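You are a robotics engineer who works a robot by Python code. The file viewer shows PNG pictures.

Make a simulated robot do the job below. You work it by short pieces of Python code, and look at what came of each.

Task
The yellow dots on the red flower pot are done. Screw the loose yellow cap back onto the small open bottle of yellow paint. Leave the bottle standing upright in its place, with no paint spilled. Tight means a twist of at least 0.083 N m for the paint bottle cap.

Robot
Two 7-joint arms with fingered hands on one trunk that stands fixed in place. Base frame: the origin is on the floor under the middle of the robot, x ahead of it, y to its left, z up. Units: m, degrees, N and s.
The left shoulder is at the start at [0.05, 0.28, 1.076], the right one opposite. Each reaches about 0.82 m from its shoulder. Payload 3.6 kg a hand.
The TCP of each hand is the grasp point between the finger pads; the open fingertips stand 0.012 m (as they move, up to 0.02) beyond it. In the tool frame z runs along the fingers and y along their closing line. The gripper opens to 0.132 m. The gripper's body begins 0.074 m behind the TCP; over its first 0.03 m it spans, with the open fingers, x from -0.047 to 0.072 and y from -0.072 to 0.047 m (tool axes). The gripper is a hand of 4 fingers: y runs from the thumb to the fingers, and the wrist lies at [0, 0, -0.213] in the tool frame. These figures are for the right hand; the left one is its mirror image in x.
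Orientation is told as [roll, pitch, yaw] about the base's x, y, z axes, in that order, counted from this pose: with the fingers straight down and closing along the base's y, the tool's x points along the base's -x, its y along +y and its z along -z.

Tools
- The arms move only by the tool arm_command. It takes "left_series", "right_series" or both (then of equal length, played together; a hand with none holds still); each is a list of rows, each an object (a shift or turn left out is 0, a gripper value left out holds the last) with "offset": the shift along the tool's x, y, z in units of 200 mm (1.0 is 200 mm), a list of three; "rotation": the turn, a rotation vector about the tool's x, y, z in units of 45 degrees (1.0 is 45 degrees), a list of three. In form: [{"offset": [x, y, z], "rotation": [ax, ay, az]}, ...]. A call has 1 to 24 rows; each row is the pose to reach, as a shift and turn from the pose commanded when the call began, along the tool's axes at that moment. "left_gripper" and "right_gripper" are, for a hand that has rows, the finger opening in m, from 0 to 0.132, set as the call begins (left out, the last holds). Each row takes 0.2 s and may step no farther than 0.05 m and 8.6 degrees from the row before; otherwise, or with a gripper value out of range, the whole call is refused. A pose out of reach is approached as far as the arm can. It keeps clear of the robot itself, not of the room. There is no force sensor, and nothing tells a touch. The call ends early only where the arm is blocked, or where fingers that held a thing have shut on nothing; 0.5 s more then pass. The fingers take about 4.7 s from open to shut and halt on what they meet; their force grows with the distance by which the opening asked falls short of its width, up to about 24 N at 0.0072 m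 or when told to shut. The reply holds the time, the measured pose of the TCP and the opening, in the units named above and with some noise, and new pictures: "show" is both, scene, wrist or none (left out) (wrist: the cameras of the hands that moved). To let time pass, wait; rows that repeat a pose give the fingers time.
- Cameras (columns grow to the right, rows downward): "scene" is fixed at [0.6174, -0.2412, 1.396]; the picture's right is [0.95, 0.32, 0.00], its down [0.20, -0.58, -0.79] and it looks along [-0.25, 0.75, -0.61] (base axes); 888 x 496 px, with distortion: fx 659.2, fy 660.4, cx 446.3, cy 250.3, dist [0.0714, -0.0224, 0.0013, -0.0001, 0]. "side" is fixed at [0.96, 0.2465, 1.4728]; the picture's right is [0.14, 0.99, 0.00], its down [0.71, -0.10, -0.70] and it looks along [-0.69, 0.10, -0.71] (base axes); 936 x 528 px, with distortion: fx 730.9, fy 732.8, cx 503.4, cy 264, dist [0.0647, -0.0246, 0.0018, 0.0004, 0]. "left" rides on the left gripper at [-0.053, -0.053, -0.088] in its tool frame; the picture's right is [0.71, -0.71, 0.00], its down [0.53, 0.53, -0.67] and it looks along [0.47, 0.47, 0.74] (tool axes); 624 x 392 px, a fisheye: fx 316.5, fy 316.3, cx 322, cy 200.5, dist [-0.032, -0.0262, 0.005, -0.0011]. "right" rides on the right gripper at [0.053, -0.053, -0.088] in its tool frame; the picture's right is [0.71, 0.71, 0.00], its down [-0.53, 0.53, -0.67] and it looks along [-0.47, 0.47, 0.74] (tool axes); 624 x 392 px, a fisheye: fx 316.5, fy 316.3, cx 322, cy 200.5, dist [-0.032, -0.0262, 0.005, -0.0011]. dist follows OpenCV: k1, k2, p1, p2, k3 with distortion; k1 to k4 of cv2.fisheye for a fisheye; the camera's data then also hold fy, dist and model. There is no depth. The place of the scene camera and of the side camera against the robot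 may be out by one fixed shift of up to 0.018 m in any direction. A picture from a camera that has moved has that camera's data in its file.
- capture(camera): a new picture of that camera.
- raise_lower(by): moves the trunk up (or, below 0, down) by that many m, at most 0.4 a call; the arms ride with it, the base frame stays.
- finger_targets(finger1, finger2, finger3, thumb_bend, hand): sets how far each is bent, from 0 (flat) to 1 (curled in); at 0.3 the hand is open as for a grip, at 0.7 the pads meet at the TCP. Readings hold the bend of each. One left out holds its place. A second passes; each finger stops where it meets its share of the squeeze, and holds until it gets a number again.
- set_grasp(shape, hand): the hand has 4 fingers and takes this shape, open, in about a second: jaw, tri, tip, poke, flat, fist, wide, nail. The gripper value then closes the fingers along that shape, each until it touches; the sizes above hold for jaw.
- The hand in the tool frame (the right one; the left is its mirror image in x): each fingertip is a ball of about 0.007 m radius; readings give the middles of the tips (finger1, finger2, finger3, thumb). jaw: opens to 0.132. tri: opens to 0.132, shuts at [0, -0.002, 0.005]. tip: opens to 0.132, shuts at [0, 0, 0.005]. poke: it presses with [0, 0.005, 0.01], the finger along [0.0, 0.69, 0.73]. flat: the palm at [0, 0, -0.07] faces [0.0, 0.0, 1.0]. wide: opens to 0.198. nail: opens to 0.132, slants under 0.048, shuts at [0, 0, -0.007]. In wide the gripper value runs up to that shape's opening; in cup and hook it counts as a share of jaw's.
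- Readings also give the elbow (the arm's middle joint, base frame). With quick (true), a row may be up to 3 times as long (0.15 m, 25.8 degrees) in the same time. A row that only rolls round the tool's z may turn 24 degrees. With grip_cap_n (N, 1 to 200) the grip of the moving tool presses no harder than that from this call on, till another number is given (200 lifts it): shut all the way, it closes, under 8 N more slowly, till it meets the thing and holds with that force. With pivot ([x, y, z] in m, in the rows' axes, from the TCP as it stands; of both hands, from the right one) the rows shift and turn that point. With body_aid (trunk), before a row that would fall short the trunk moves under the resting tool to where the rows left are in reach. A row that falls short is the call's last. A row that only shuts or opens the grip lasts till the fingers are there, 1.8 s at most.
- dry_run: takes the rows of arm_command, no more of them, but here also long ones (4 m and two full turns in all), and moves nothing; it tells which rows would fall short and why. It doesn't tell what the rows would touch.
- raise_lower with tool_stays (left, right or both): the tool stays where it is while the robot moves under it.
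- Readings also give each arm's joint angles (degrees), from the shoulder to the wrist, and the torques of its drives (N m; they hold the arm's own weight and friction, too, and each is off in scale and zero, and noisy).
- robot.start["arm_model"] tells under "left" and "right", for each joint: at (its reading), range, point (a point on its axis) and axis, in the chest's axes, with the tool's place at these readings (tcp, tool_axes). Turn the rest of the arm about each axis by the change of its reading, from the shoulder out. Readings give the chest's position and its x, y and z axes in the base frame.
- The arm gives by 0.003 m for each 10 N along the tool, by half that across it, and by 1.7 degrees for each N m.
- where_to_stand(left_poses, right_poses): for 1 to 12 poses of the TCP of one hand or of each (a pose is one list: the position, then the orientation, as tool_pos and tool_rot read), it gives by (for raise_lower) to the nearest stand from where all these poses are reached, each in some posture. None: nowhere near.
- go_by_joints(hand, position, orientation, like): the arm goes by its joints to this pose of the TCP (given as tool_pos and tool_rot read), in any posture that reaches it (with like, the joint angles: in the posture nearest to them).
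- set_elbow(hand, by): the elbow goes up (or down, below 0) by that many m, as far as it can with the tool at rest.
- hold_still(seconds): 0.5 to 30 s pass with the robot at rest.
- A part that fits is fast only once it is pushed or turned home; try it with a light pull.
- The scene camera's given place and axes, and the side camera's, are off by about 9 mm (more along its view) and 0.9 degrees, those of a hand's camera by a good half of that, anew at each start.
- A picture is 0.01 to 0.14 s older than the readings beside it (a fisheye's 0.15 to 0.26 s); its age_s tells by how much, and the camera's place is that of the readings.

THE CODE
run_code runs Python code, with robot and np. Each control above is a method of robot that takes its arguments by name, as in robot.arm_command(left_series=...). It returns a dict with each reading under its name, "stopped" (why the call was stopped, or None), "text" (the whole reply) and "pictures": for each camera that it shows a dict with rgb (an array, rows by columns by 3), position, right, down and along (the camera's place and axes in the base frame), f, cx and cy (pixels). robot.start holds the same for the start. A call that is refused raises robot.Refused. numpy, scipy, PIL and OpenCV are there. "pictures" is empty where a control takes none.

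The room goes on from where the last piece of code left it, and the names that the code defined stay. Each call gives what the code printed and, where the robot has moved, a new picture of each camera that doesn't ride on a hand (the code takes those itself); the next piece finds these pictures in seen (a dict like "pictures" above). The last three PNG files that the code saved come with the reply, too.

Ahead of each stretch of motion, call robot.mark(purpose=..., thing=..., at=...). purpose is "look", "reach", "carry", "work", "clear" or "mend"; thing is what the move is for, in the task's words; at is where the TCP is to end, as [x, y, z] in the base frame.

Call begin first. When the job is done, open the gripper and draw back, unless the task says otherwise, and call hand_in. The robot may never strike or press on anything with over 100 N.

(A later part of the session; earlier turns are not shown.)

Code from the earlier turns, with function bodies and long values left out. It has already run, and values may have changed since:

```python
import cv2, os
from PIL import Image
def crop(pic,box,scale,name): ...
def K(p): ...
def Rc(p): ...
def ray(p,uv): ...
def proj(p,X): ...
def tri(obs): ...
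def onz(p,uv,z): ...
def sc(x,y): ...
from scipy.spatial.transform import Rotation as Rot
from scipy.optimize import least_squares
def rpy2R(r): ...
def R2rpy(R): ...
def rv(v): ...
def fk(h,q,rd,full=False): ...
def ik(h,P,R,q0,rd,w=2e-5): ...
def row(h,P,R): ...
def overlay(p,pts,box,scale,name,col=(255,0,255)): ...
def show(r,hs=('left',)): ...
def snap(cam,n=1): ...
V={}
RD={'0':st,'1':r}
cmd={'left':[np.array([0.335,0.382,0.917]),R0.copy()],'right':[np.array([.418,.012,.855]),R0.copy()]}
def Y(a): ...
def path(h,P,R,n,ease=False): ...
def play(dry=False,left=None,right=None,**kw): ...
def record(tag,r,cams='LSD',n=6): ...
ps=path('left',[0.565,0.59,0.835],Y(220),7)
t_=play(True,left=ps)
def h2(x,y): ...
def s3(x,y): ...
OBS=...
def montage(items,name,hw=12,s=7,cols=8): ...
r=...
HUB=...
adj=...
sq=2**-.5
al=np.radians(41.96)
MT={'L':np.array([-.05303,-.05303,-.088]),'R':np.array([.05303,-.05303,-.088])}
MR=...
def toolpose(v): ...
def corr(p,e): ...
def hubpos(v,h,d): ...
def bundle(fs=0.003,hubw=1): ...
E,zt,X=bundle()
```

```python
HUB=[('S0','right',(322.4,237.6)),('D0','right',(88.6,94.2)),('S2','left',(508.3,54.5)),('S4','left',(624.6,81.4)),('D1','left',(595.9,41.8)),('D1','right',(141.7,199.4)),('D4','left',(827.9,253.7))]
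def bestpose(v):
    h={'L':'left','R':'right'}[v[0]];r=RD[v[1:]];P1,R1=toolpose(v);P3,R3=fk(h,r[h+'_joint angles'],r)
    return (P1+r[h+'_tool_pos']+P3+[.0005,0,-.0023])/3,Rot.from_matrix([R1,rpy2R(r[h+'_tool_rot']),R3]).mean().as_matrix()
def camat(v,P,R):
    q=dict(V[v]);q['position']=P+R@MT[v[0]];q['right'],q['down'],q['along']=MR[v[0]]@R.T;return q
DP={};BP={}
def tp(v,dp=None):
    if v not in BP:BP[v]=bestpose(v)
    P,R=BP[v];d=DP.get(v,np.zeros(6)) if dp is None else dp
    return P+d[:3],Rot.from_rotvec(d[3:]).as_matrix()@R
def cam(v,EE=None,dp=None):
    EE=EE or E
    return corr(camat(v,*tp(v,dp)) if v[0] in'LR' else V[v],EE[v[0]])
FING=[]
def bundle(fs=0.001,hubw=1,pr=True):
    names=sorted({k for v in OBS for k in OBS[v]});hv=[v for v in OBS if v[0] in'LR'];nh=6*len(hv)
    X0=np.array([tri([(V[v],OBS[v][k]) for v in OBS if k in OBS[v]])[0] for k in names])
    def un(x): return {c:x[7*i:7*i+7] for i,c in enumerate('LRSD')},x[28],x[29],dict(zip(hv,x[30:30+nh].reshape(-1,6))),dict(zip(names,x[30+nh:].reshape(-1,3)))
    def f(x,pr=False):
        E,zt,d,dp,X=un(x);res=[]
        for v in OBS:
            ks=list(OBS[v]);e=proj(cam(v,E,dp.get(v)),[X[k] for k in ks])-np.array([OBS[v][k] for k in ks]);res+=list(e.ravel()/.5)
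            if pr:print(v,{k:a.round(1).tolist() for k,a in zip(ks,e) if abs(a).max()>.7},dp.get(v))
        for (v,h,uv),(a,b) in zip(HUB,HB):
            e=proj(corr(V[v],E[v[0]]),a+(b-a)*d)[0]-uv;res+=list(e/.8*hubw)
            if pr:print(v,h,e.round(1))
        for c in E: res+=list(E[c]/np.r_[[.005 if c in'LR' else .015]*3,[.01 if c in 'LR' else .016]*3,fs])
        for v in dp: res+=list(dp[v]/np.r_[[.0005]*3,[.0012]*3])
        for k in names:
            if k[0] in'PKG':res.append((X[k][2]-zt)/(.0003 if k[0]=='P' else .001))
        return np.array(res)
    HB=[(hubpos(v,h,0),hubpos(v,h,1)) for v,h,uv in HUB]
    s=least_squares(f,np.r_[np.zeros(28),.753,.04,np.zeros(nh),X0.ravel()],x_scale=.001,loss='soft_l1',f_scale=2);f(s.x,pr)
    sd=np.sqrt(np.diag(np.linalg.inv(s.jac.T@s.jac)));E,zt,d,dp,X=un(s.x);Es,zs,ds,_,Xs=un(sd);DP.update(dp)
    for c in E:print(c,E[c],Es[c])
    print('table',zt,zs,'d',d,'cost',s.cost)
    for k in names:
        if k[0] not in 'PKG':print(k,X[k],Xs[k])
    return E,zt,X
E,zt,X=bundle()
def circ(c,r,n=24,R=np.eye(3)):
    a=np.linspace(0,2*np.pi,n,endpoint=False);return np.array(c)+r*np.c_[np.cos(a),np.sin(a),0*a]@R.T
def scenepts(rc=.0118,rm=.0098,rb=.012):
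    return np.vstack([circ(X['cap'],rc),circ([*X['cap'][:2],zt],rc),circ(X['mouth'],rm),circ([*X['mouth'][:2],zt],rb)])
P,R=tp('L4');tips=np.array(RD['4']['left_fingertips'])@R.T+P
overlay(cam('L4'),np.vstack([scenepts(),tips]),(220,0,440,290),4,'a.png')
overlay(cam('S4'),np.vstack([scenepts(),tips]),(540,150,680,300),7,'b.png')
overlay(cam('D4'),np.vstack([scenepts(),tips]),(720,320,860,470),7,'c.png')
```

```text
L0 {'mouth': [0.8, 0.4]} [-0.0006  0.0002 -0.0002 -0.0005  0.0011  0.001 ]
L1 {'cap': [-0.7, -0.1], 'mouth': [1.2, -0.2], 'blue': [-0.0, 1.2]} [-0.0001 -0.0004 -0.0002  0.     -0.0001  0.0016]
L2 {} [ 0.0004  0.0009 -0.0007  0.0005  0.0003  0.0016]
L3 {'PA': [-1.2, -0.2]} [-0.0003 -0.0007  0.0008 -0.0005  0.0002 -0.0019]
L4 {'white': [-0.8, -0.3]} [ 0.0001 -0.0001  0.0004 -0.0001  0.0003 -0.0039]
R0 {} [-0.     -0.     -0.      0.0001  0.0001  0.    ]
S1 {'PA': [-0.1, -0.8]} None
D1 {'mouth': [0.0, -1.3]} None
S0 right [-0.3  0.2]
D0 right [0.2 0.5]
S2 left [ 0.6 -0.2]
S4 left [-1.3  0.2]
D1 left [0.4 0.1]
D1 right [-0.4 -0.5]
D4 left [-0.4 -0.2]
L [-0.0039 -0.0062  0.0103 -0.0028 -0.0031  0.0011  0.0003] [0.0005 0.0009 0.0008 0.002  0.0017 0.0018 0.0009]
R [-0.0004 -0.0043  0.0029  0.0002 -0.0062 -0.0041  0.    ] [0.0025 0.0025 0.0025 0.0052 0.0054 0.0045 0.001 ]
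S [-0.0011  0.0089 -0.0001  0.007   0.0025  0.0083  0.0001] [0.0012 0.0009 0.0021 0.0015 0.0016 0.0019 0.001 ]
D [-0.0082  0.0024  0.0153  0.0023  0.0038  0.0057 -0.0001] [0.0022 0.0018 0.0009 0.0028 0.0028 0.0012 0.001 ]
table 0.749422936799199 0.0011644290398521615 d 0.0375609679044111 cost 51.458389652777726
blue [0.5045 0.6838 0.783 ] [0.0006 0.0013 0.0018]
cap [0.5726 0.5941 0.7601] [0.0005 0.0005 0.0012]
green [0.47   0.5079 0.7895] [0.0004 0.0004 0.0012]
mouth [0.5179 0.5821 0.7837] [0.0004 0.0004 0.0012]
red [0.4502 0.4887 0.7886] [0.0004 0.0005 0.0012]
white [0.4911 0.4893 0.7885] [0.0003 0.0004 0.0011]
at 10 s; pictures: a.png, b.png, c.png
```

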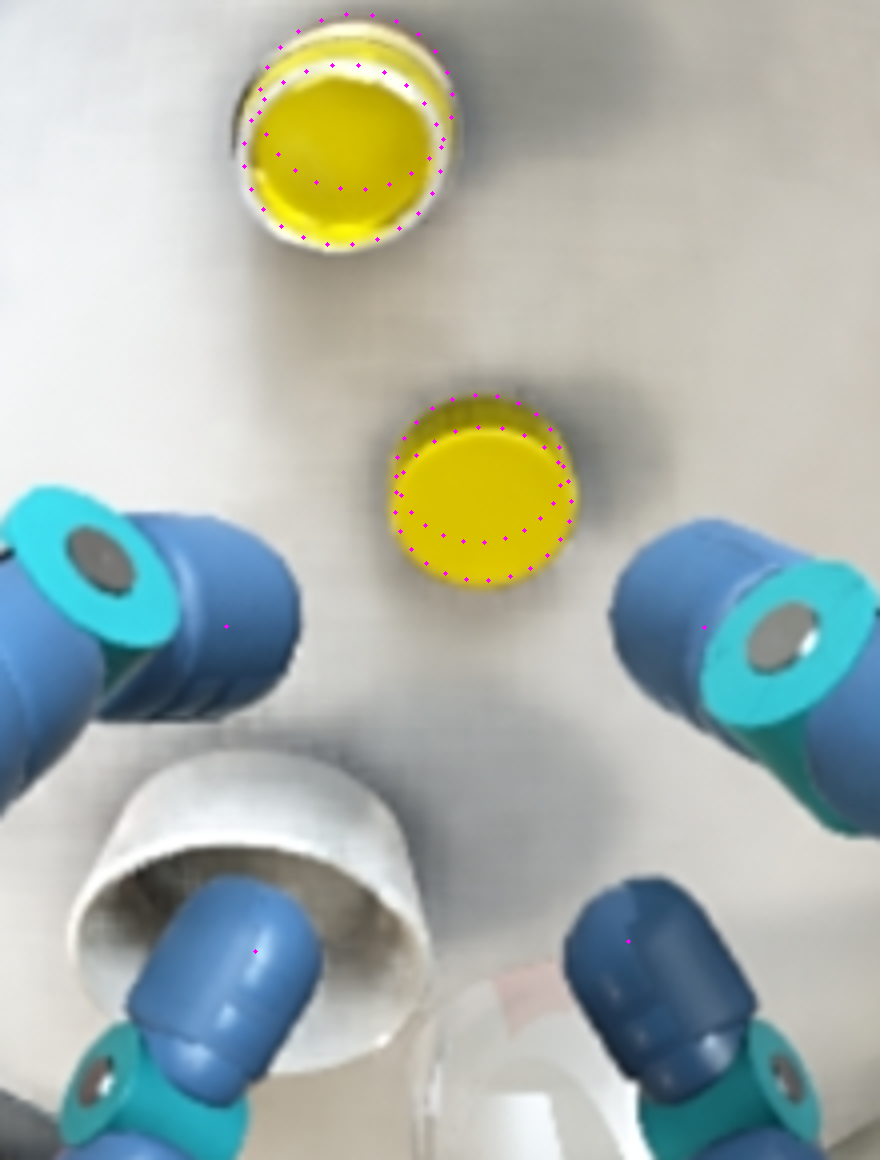

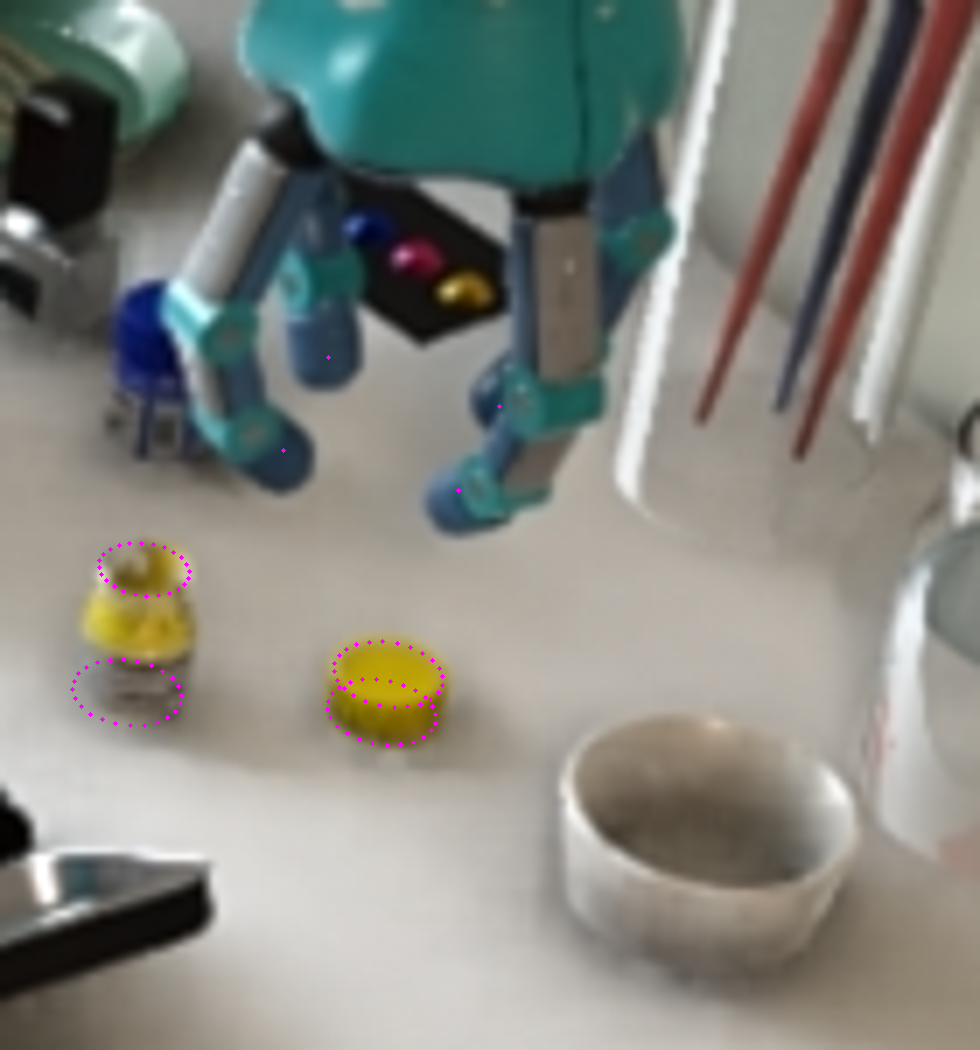

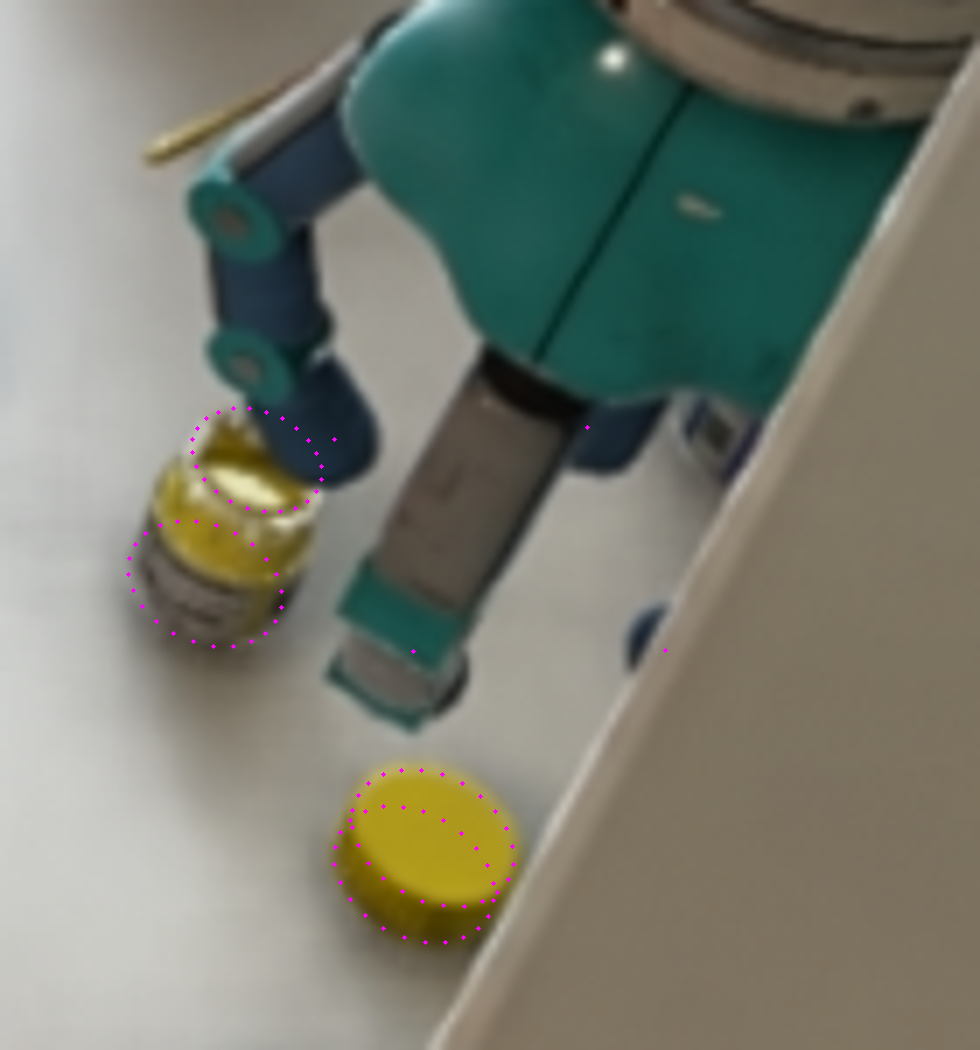

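```python
def cv(box,s,x,y): return (box[0]+x/s-.5,box[1]+y/s-.5)
bw,e=tri([(cam('S4'),cv((540,150),7,708,800)),(cam('L4'),cv((220,0),4,252,965))]);print('bowl',bw,e)
a=onz(cam('S4'),cv((540,150),7,560,785),bw[2]);b=onz(cam('S4'),cv((540,150),7,856,820),bw[2]);br=np.linalg.norm(a-b)/2;print(br,(a+b)/2)
P,R=tp('L4')
for n_,s_,d_ in(('mid',(228,335),(232,218)),('dist',(252,435),(246,370))):
    x,e=tri([(cam('S4'),cv((540,150),7,*s_)),(cam('D4'),cv((720,320),7,*d_))]);print(n_,R.T@(x-P),e)
for k,c in(('bowl',bw),('bottle',X['mouth'])):
    d=c-X['cap'];print(k,np.hypot(*d[:2]),np.degrees(np.arctan2(d[1],d[0])),c[2]-zt)
print('true-cmd',P-cmd['left'][0])
for t in '234': print(tp('L'+t)[0]-RD[t]['cmd']['left'][0])
```

```text
bowl [0.6433 0.5525 0.776 ] [0.0002, 0.0002]
0.029713933747227427 [0.643  0.5513 0.776 ]
mid [-0.0486  0.007  -0.0338] [0.0003, 0.0003]
dist [-0.039   0.0071 -0.0066] [0.0001, 0.0001]
bowl 0.08198826629869584 -30.508916305881257 0.026584761782387556
bottle 0.05601810933182485 -167.6233498309228 0.03430825463017351
true-cmd [-0.0008 -0.0016 -0.0012]
[ 0.0002 -0.0005 -0.001 ]
[-0.0009 -0.001  -0.0003]
[-0.0008 -0.0016 -0.0012]
at 10 s; pictures: none, as the robot has not moved
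```

```python
OFF=np.array([.0008,.0013,.001])
c=X['cap'].copy();Rg=Y(220)
p0=cmd['left'][0];tgt=np.array([c[0],c[1],0.768])+OFF
ps=[]
for sxy,z in((.35,.828),(.75,.817),(1,.804),(1,.792),(1,.782),(1,.774),(1,tgt[2])):
    p=p0+(tgt-p0)*sxy;p[2]=z;ps.append((p,Rg))
t_=play(True,left=ps+[(tgt-[0,0,.008],Rg)]);print(t_)
if t_.startswith('every'):
    robot.mark(purpose='reach',thing='yellow cap',at=[c[0],c[1],0.762])
    r=play(left=ps,left_gripper=0.036);show(r);record('5',r)
    P,R=tp('L5');print(P,R2rpy(R),P-cmd['left'][0]);tips=np.array(r['left_fingertips'])@R.T+P
    pts=np.vstack([scenepts(.0125,.0103,.0117),tips])
    overlay(cam('L5'),pts,(220,0,440,290),4,'a.png');overlay(cam('S5'),pts,(540,170,680,300),7,'b.png');overlay(cam('D5'),pts,(720,350,860,500),7,'c.png')
```

```text
every row is in reach
left fingertips at the last pose, as now bent (base frame): [[0.553, 0.578, 0.756], [0.589, 0.575, 0.756], [0.593, 0.611, 0.756], [0.555, 0.615, 0.756]]
t 11.5 stopped None
  left tool_pos [0.5714, 0.5941, 0.7676]
  left tool_rot [0.1, -0.1, -139.9]
  left opening 0.0359
  left bend [0.59, 0.59, 0.59, 0.59]
  left fingertips [[-0.0246, 0.0001, 0.0049], [0.0006, 0.024, 0.005], [0.024, 0.0002, 0.0052], [0.0007, -0.025, 0.0054]]
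  left joint angles [74.8, 62.6, -47.2, 32.6, -103.8, 94.5, 114.2]
  left joint torques [8.99, 7.68, 2.19, 2.24, 0.06, -0.05, -0.01]
  left elbow [0.304, 0.4879, 0.9689]
[0.5725 0.5942 0.7679] [   0.0601   -0.045  -139.9907] [-0.0009 -0.0012 -0.0011]
at 11 s; pictures: scene, side, a.png, b.png, c.png
```

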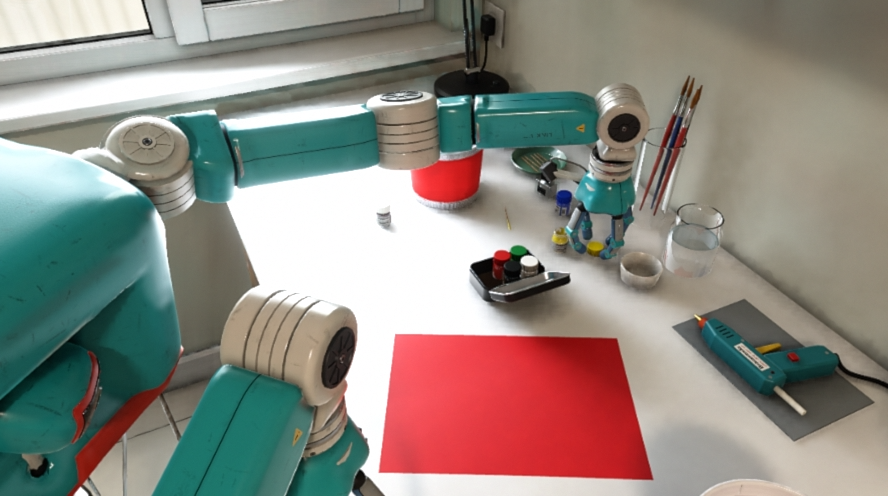

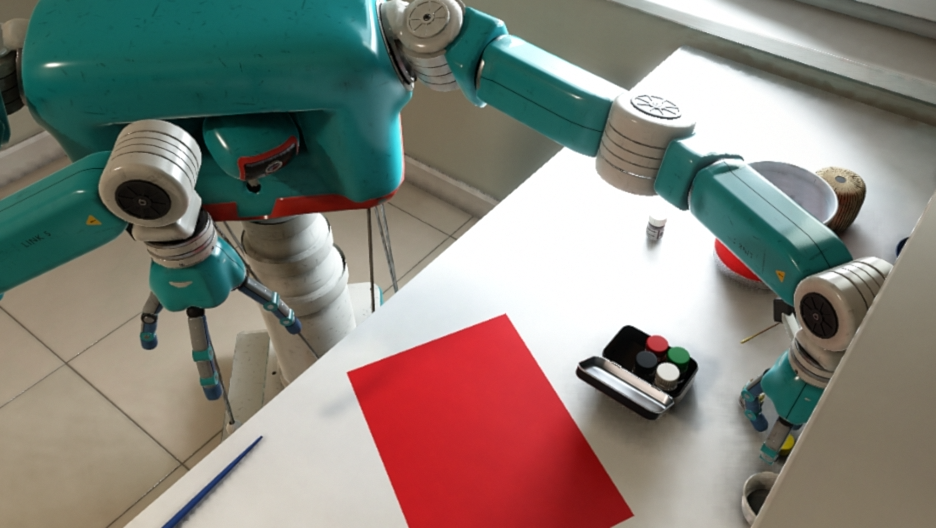

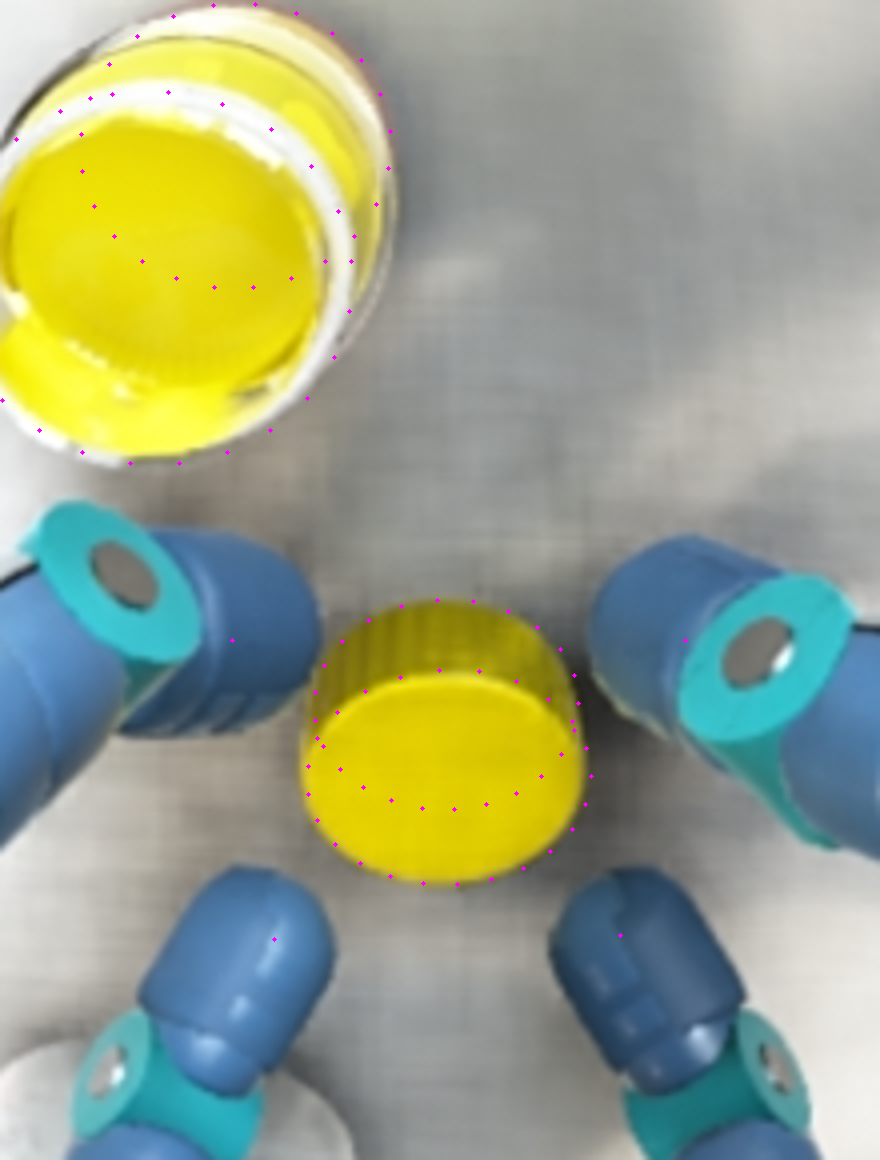

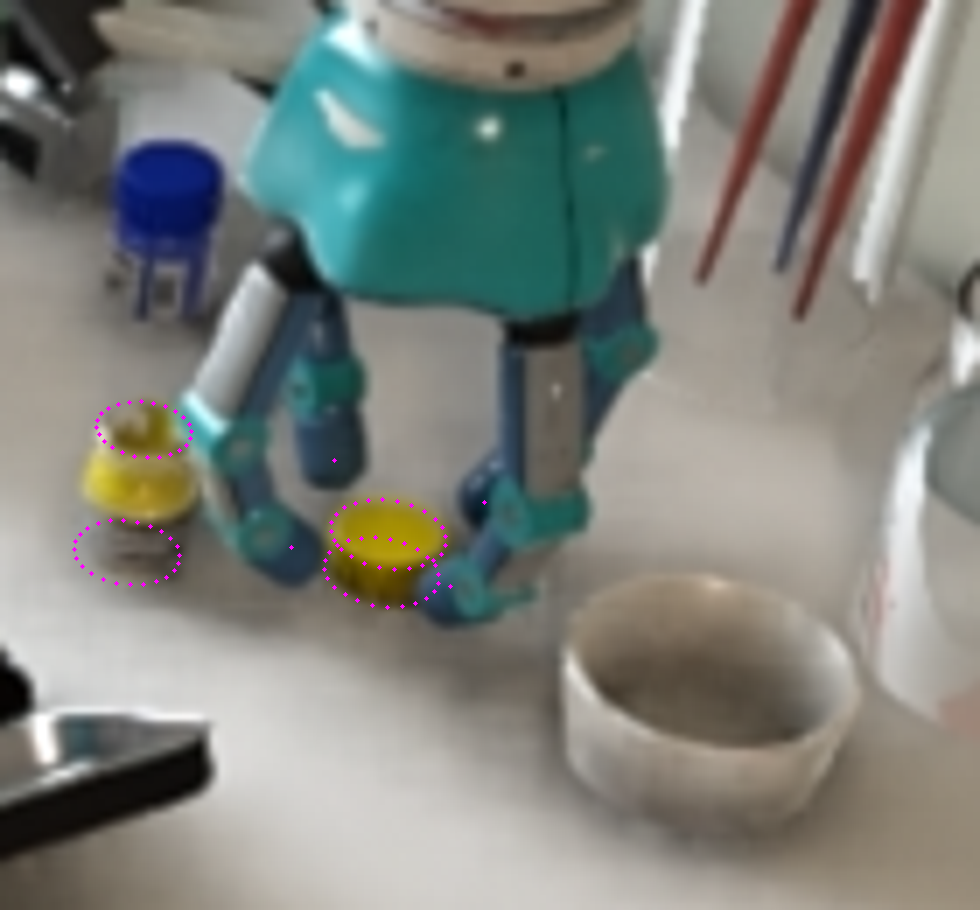

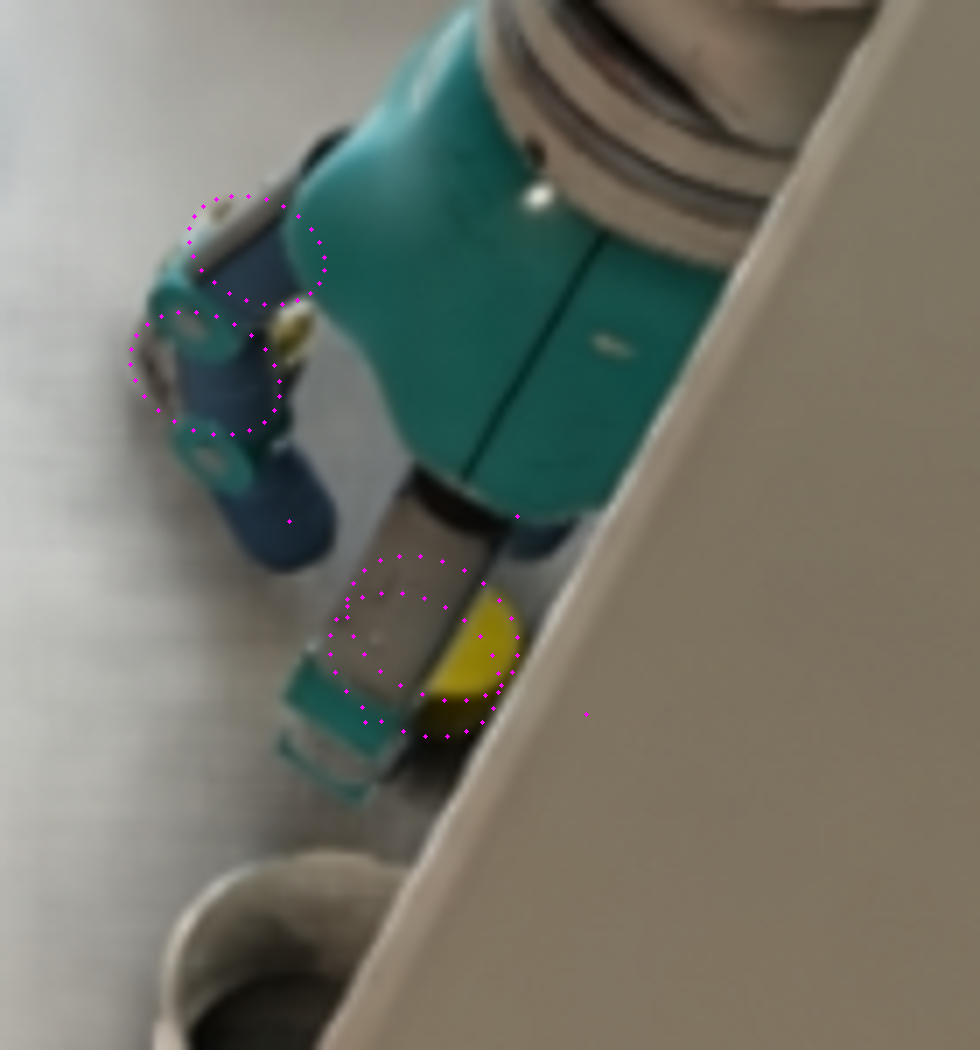

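```python
tgt=cmd['left'][0]+[0,-.0004,-.0057]
r=play(left=path('left',tgt,Rg,2));print(r['left_tool_pos'],r['left_joint torques'])
r=play(left=[(tgt,Rg)],left_gripper=0.0,grip_cap_n=12);show(r);record('6',r)
P,R=tp('L6');print(P,R2rpy(R),P-cmd['left'][0]);tips=np.array(r['left_fingertips'])@R.T+P
pts=np.vstack([scenepts(.0125,.0103,.0117),tips])
overlay(cam('L6'),pts,(180,0,440,290),4,'a.png');overlay(cam('S6'),pts,(540,170,680,300),7,'b.png')
```

```text
[0.5733, 0.5936, 0.7632] [8.95, 7.27, 1.95, 2.41, 0.0, 0.0, -0.01]
t 13.3 stopped None
  left tool_pos [0.5729, 0.5935, 0.7627]
  left tool_rot [0.1, -0.1, -139.9]
  left opening 0.0212
  left bend [0.64, 0.64, 0.65, 0.64]
  left fingertips [[-0.0159, -0.0004, 0.0049], [0.0, 0.0164, 0.005], [0.016, -0.0004, 0.0054], [-0.0002, -0.0161, 0.0047]]
  left joint angles [74.2, 62.5, -47.2, 32.8, -103.7, 93.9, 114.4]
  left joint torques [8.78, 6.73, 1.95, 1.97, -0.02, -0.01, -0.05]
  left elbow [0.303, 0.4904, 0.9665]
[0.5726 0.5939 0.7625] [   0.026     0.0116 -139.9526] [-0.0008 -0.0011 -0.0008]
at 13 s; pictures: scene, side, a.png, b.png
```

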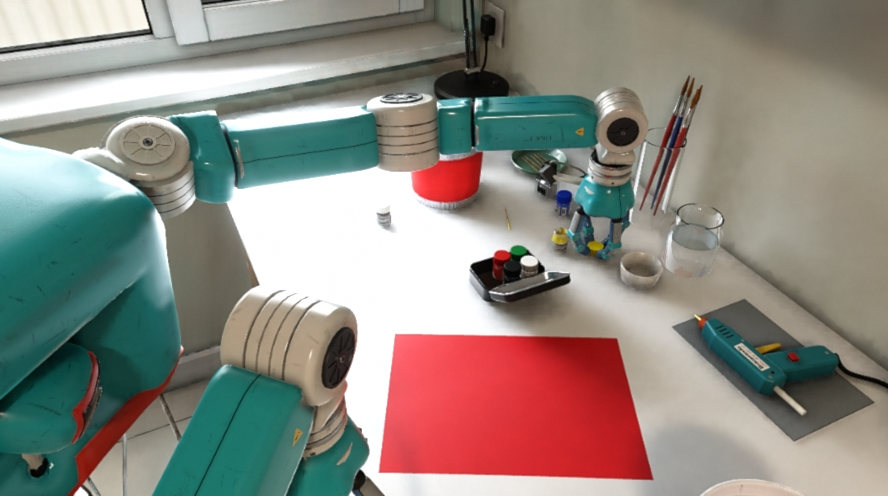

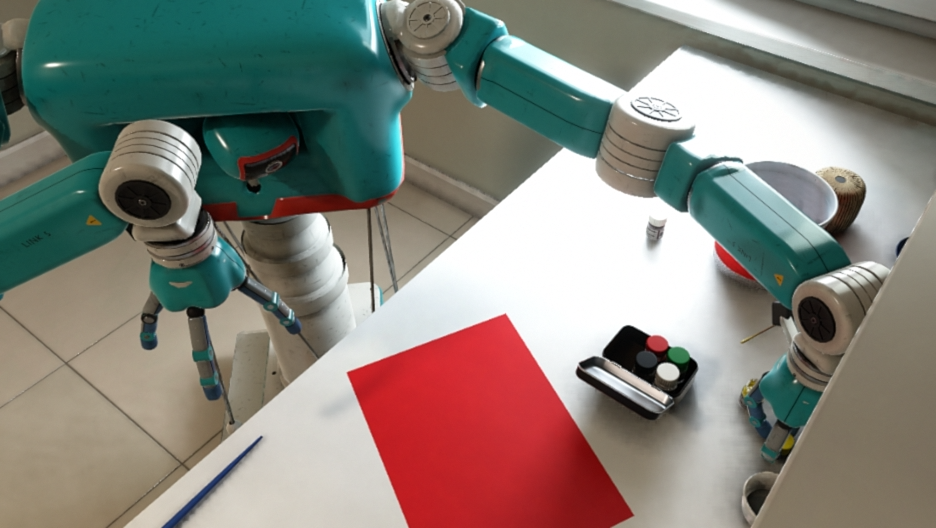

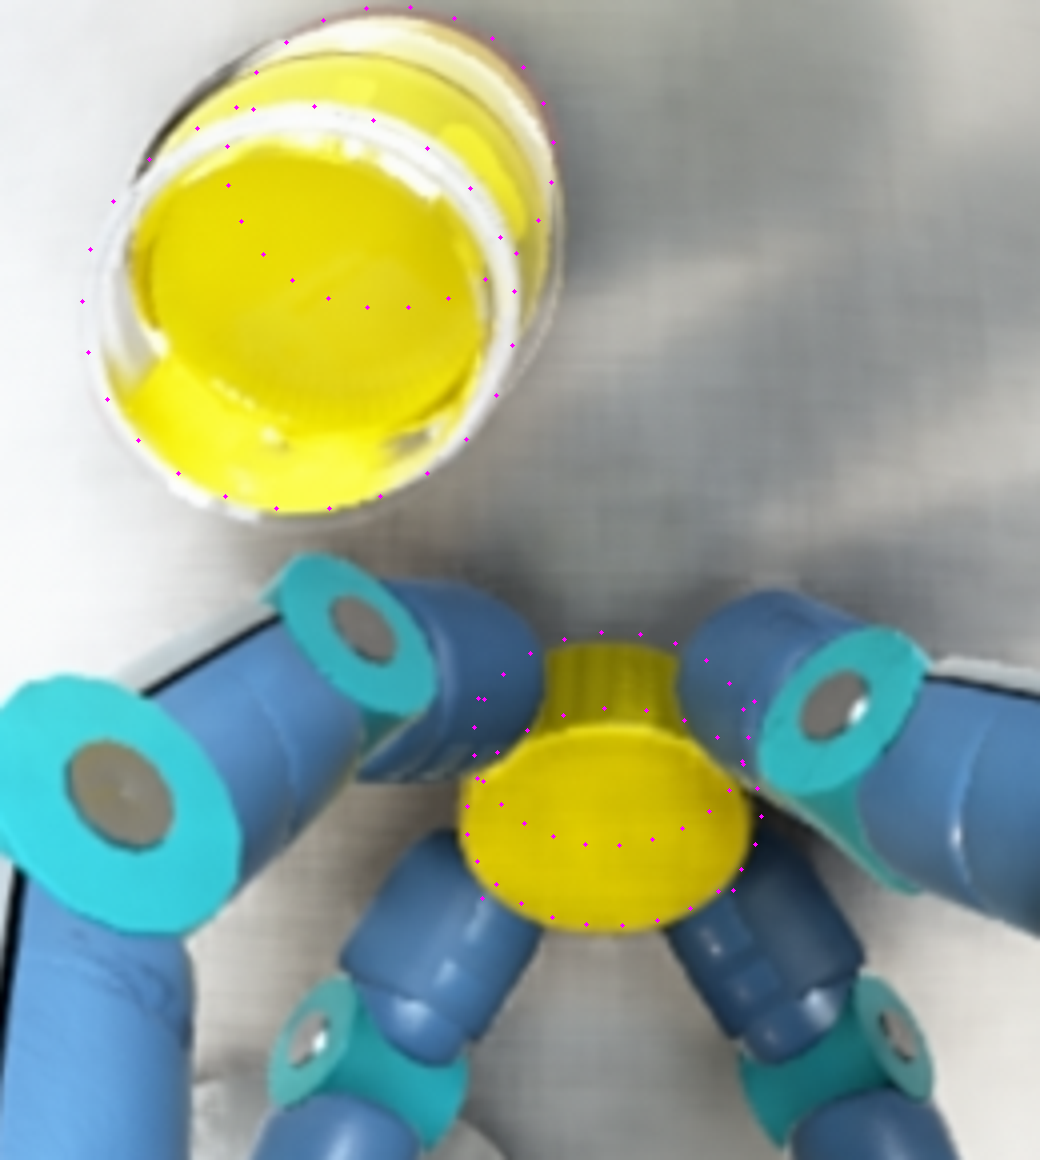

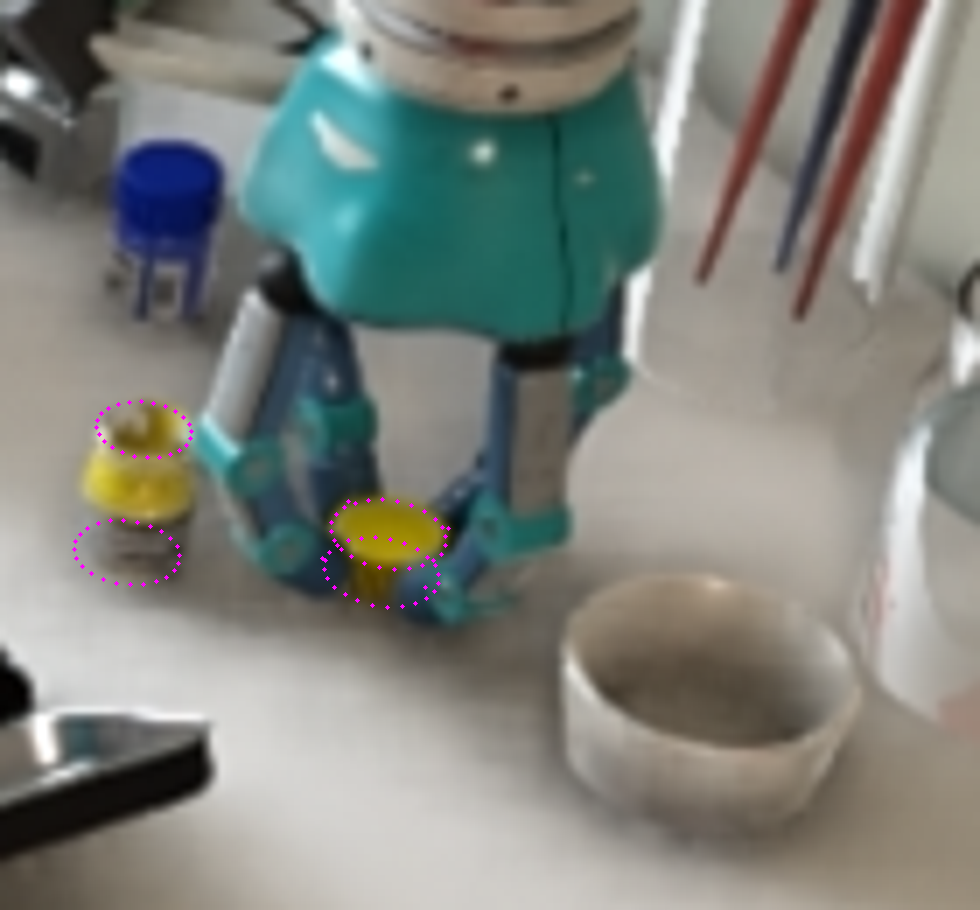

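```python
m=X['mouth'].copy();YS=258
q,e=ik('left',np.array([m[0],m[1],.80]),Y(YS),np.array(r['left_joint angles']),r);print(q,e)
if q[6]>166: YS-=q[6]-166
print(YS)
p0=cmd['left'][0].copy();tgt=np.array([m[0],m[1],0.8005])+[.0007,.001,.001]
ps=[]
for sxy,sy,z in((0,0,.769),(0,0,.779),(0,0,.791),(.03,.03,.803),(.18,.2,.811),(.42,.4,.814),(.68,.6,.814),(.88,.8,.812),(1,.95,.807),(1,1,tgt[2])):
    p=p0+(tgt-p0)*sxy;p[2]=z;ps.append((p,Y(220+(YS-220)*sy)))
t_=play(True,left=ps);print(t_)
if t_.startswith('every'):
    robot.mark(purpose='carry',thing='yellow cap',at=[m[0],m[1],0.792])
    r=play(left=ps);show(r);record('7',r)
    P,R=tp('L7');print(P,R2rpy(R),P-cmd['left'][0])
    def cappts(P,R,zt_=.0022): return np.vstack([circ(P+R[:,2]*zt_,.0125,R=R),circ(P+R[:,2]*(zt_+.0105),.0125,R=R)])
    pts=np.vstack([cappts(P,R),circ(m,.0103),circ([m[0],m[1],zt],.0117)])
    overlay(cam('L7'),pts,(250,80,420,260),6,'a.png');overlay(cam('S7'),pts,(520,190,610,270),10,'b.png');overlay(cam('D7'),pts,(700,330,820,450),8,'c.png')
```

```text
[ 63.0836  77.6636 -41.6752  63.0095 -95.3056  98.0282 166.7503] 2.2465644850805783e-06
257.24969655469806
every row is in reach
left fingertips at the last pose, as now bent (base frame): [[0.514, 0.567, 0.796], [0.534, 0.579, 0.796], [0.521, 0.598, 0.796], [0.502, 0.586, 0.796]]
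t 15.9 stopped None
  left tool_pos [0.5188, 0.5814, 0.8016]
  left tool_rot [0.0, -0.2, -102.6]
  left opening 0.0207
  left bend [0.64, 0.64, 0.65, 0.64]
  left fingertips [[-0.0159, -0.0004, 0.0049], [-0.0002, 0.0169, 0.0043], [0.016, -0.0004, 0.0054], [-0.0002, -0.0161, 0.0047]]
  left joint angles [63.4, 77.4, -40.8, 62.5, -95.8, 99.1, 165.8]
  left joint torques [7.32, 8.65, 3.61, 1.01, 0.02, -0.01, -0.02]
  left elbow [0.2354, 0.5471, 0.9741]
[0.5187 0.5819 0.8021] [  -0.0573   -0.1858 -102.6658] [ 0.0001 -0.0012  0.0006]
at 16 s; pictures: scene, side, a.png, b.png, c.png
```

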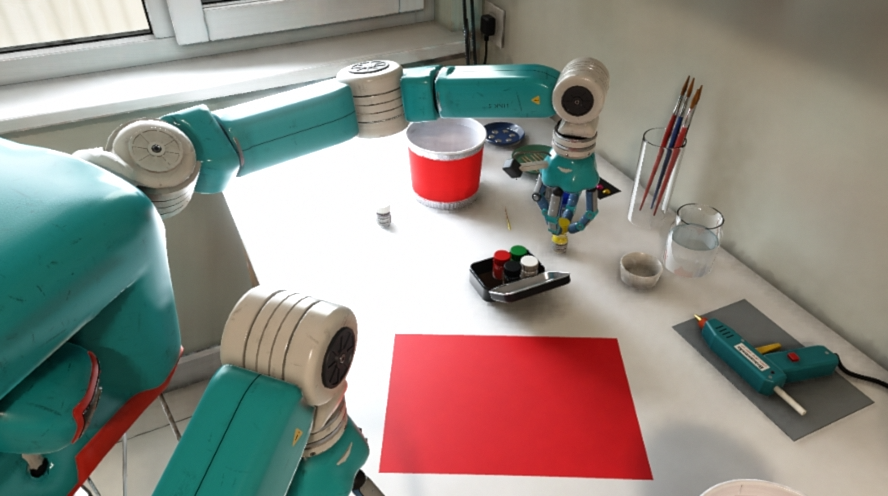

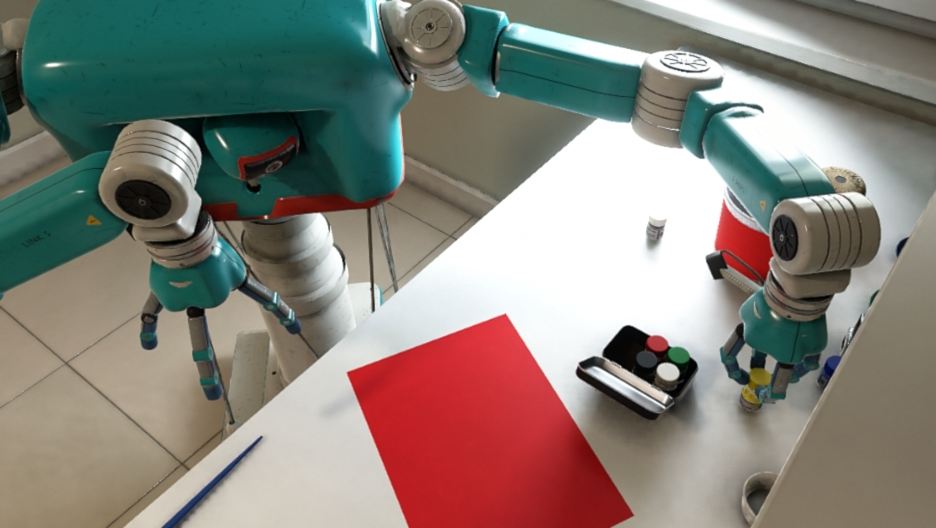

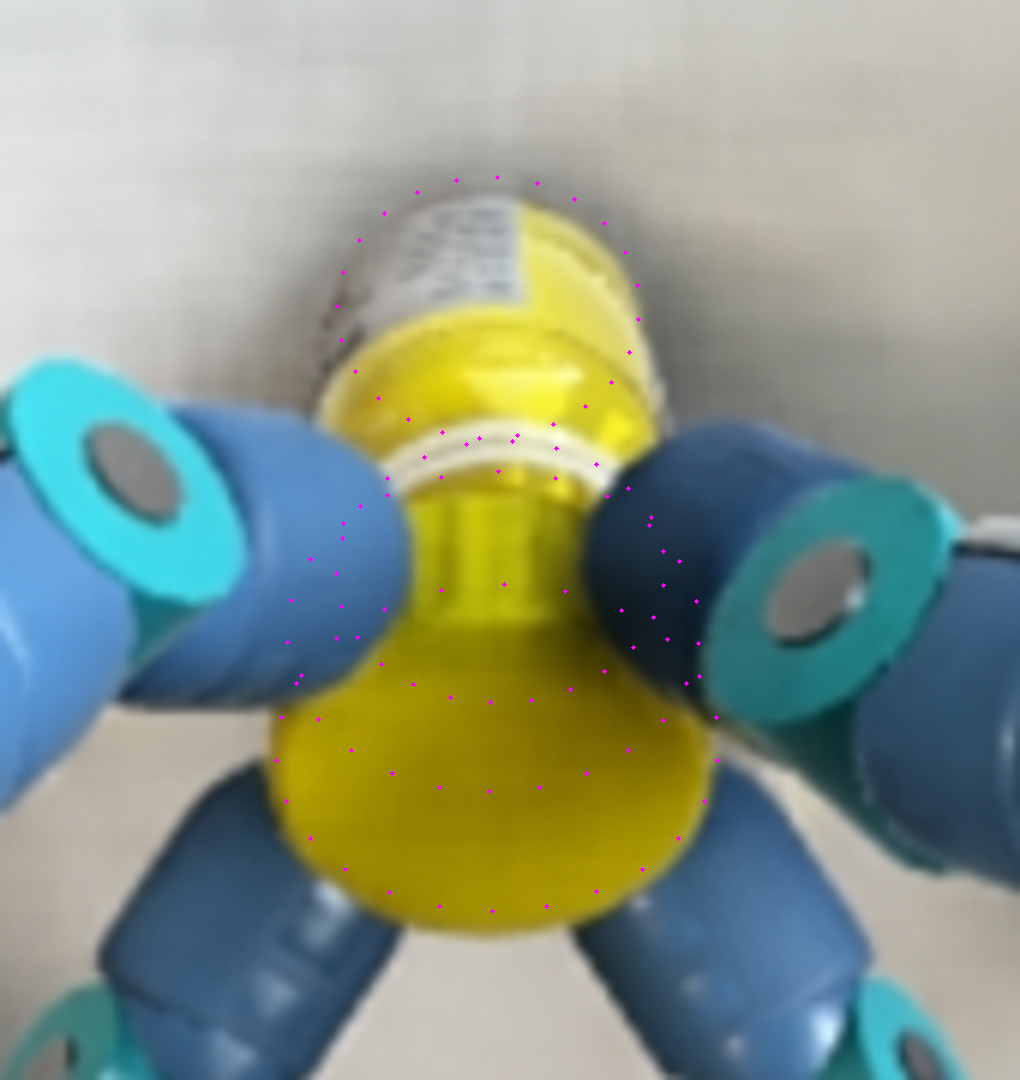

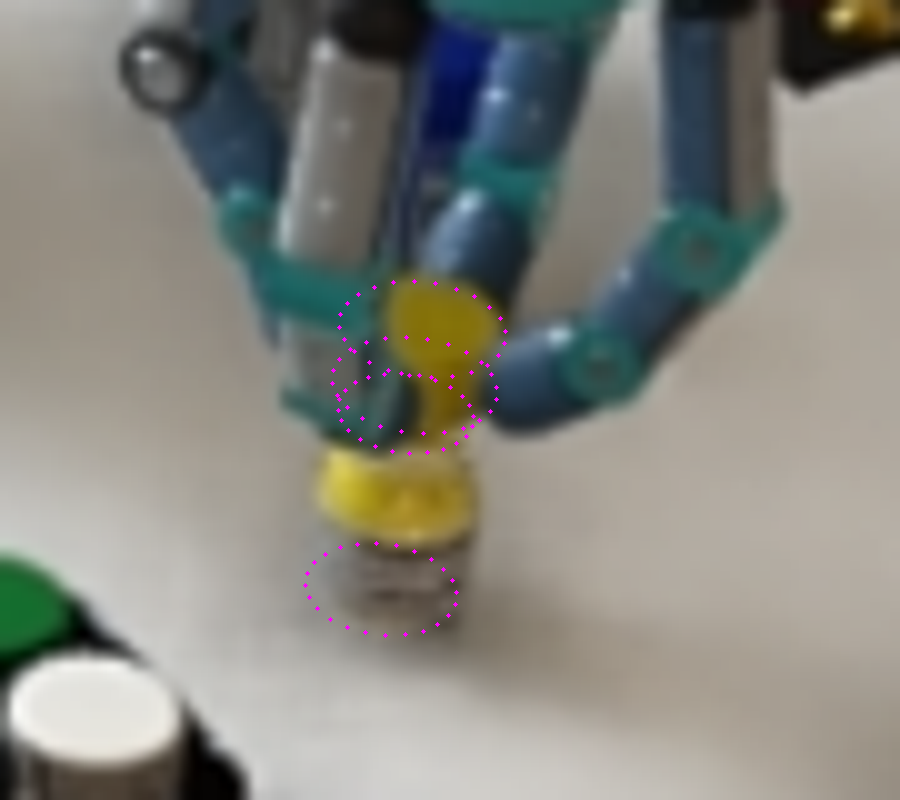

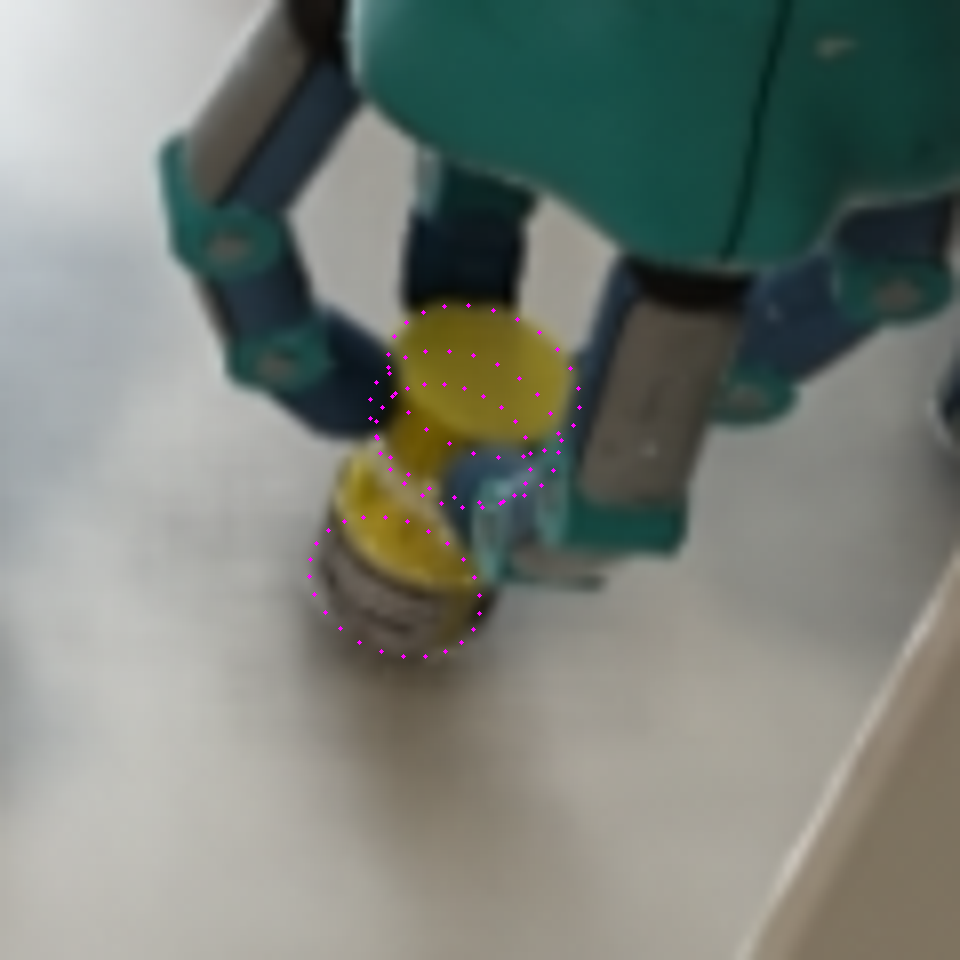

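```python
def view(tag,zt_=.0003):
    P,R=tp('L'+tag);print('TCP',P,R2rpy(R),'err',P-cmd['left'][0])
    pts=np.vstack([cappts(P,R,zt_),circ([m[0],m[1],zt],.0117)])
    overlay(cam('L'+tag),pts,(250,80,420,260),5,'a.png');overlay(cam('S'+tag),pts,(520,190,610,270),8,'b.png');overlay(cam('D'+tag),pts,(700,330,820,450),6,'c.png')
p0=cmd['left'][0].copy();Rs=cmd['left'][1]
ps=[(np.array([p0[0]-.0005,p0[1]+.0002,z]),Rs) for z in(.798,.795,.7925,.7905,.7888)]
r=play(left=ps);show(r);record('8',r);view('8')
```

```text
t 17.1 stopped None
  left tool_pos [0.5175, 0.5807, 0.791]
  left tool_rot [0.0, -0.1, -102.6]
  left opening 0.0207
  left bend [0.65, 0.64, 0.65, 0.64]
  left fingertips [[-0.0159, -0.0004, 0.0049], [-0.0002, 0.0169, 0.0043], [0.016, -0.0004, 0.0054], [-0.0002, -0.0161, 0.0047]]
  left joint angles [61.9, 77.3, -40.8, 63.2, -95.7, 97.6, 166.2]
  left joint torques [6.16, 7.6, 2.89, 1.85, 0.12, -0.01, 0.02]
  left elbow [0.2315, 0.5489, 0.9715]
TCP [0.518  0.5811 0.7908] [   0.0043   -0.0967 -102.6099] err [-0.0001 -0.0022  0.002 ]
at 17 s; pictures: scene, side, a.png, b.png, c.png
```

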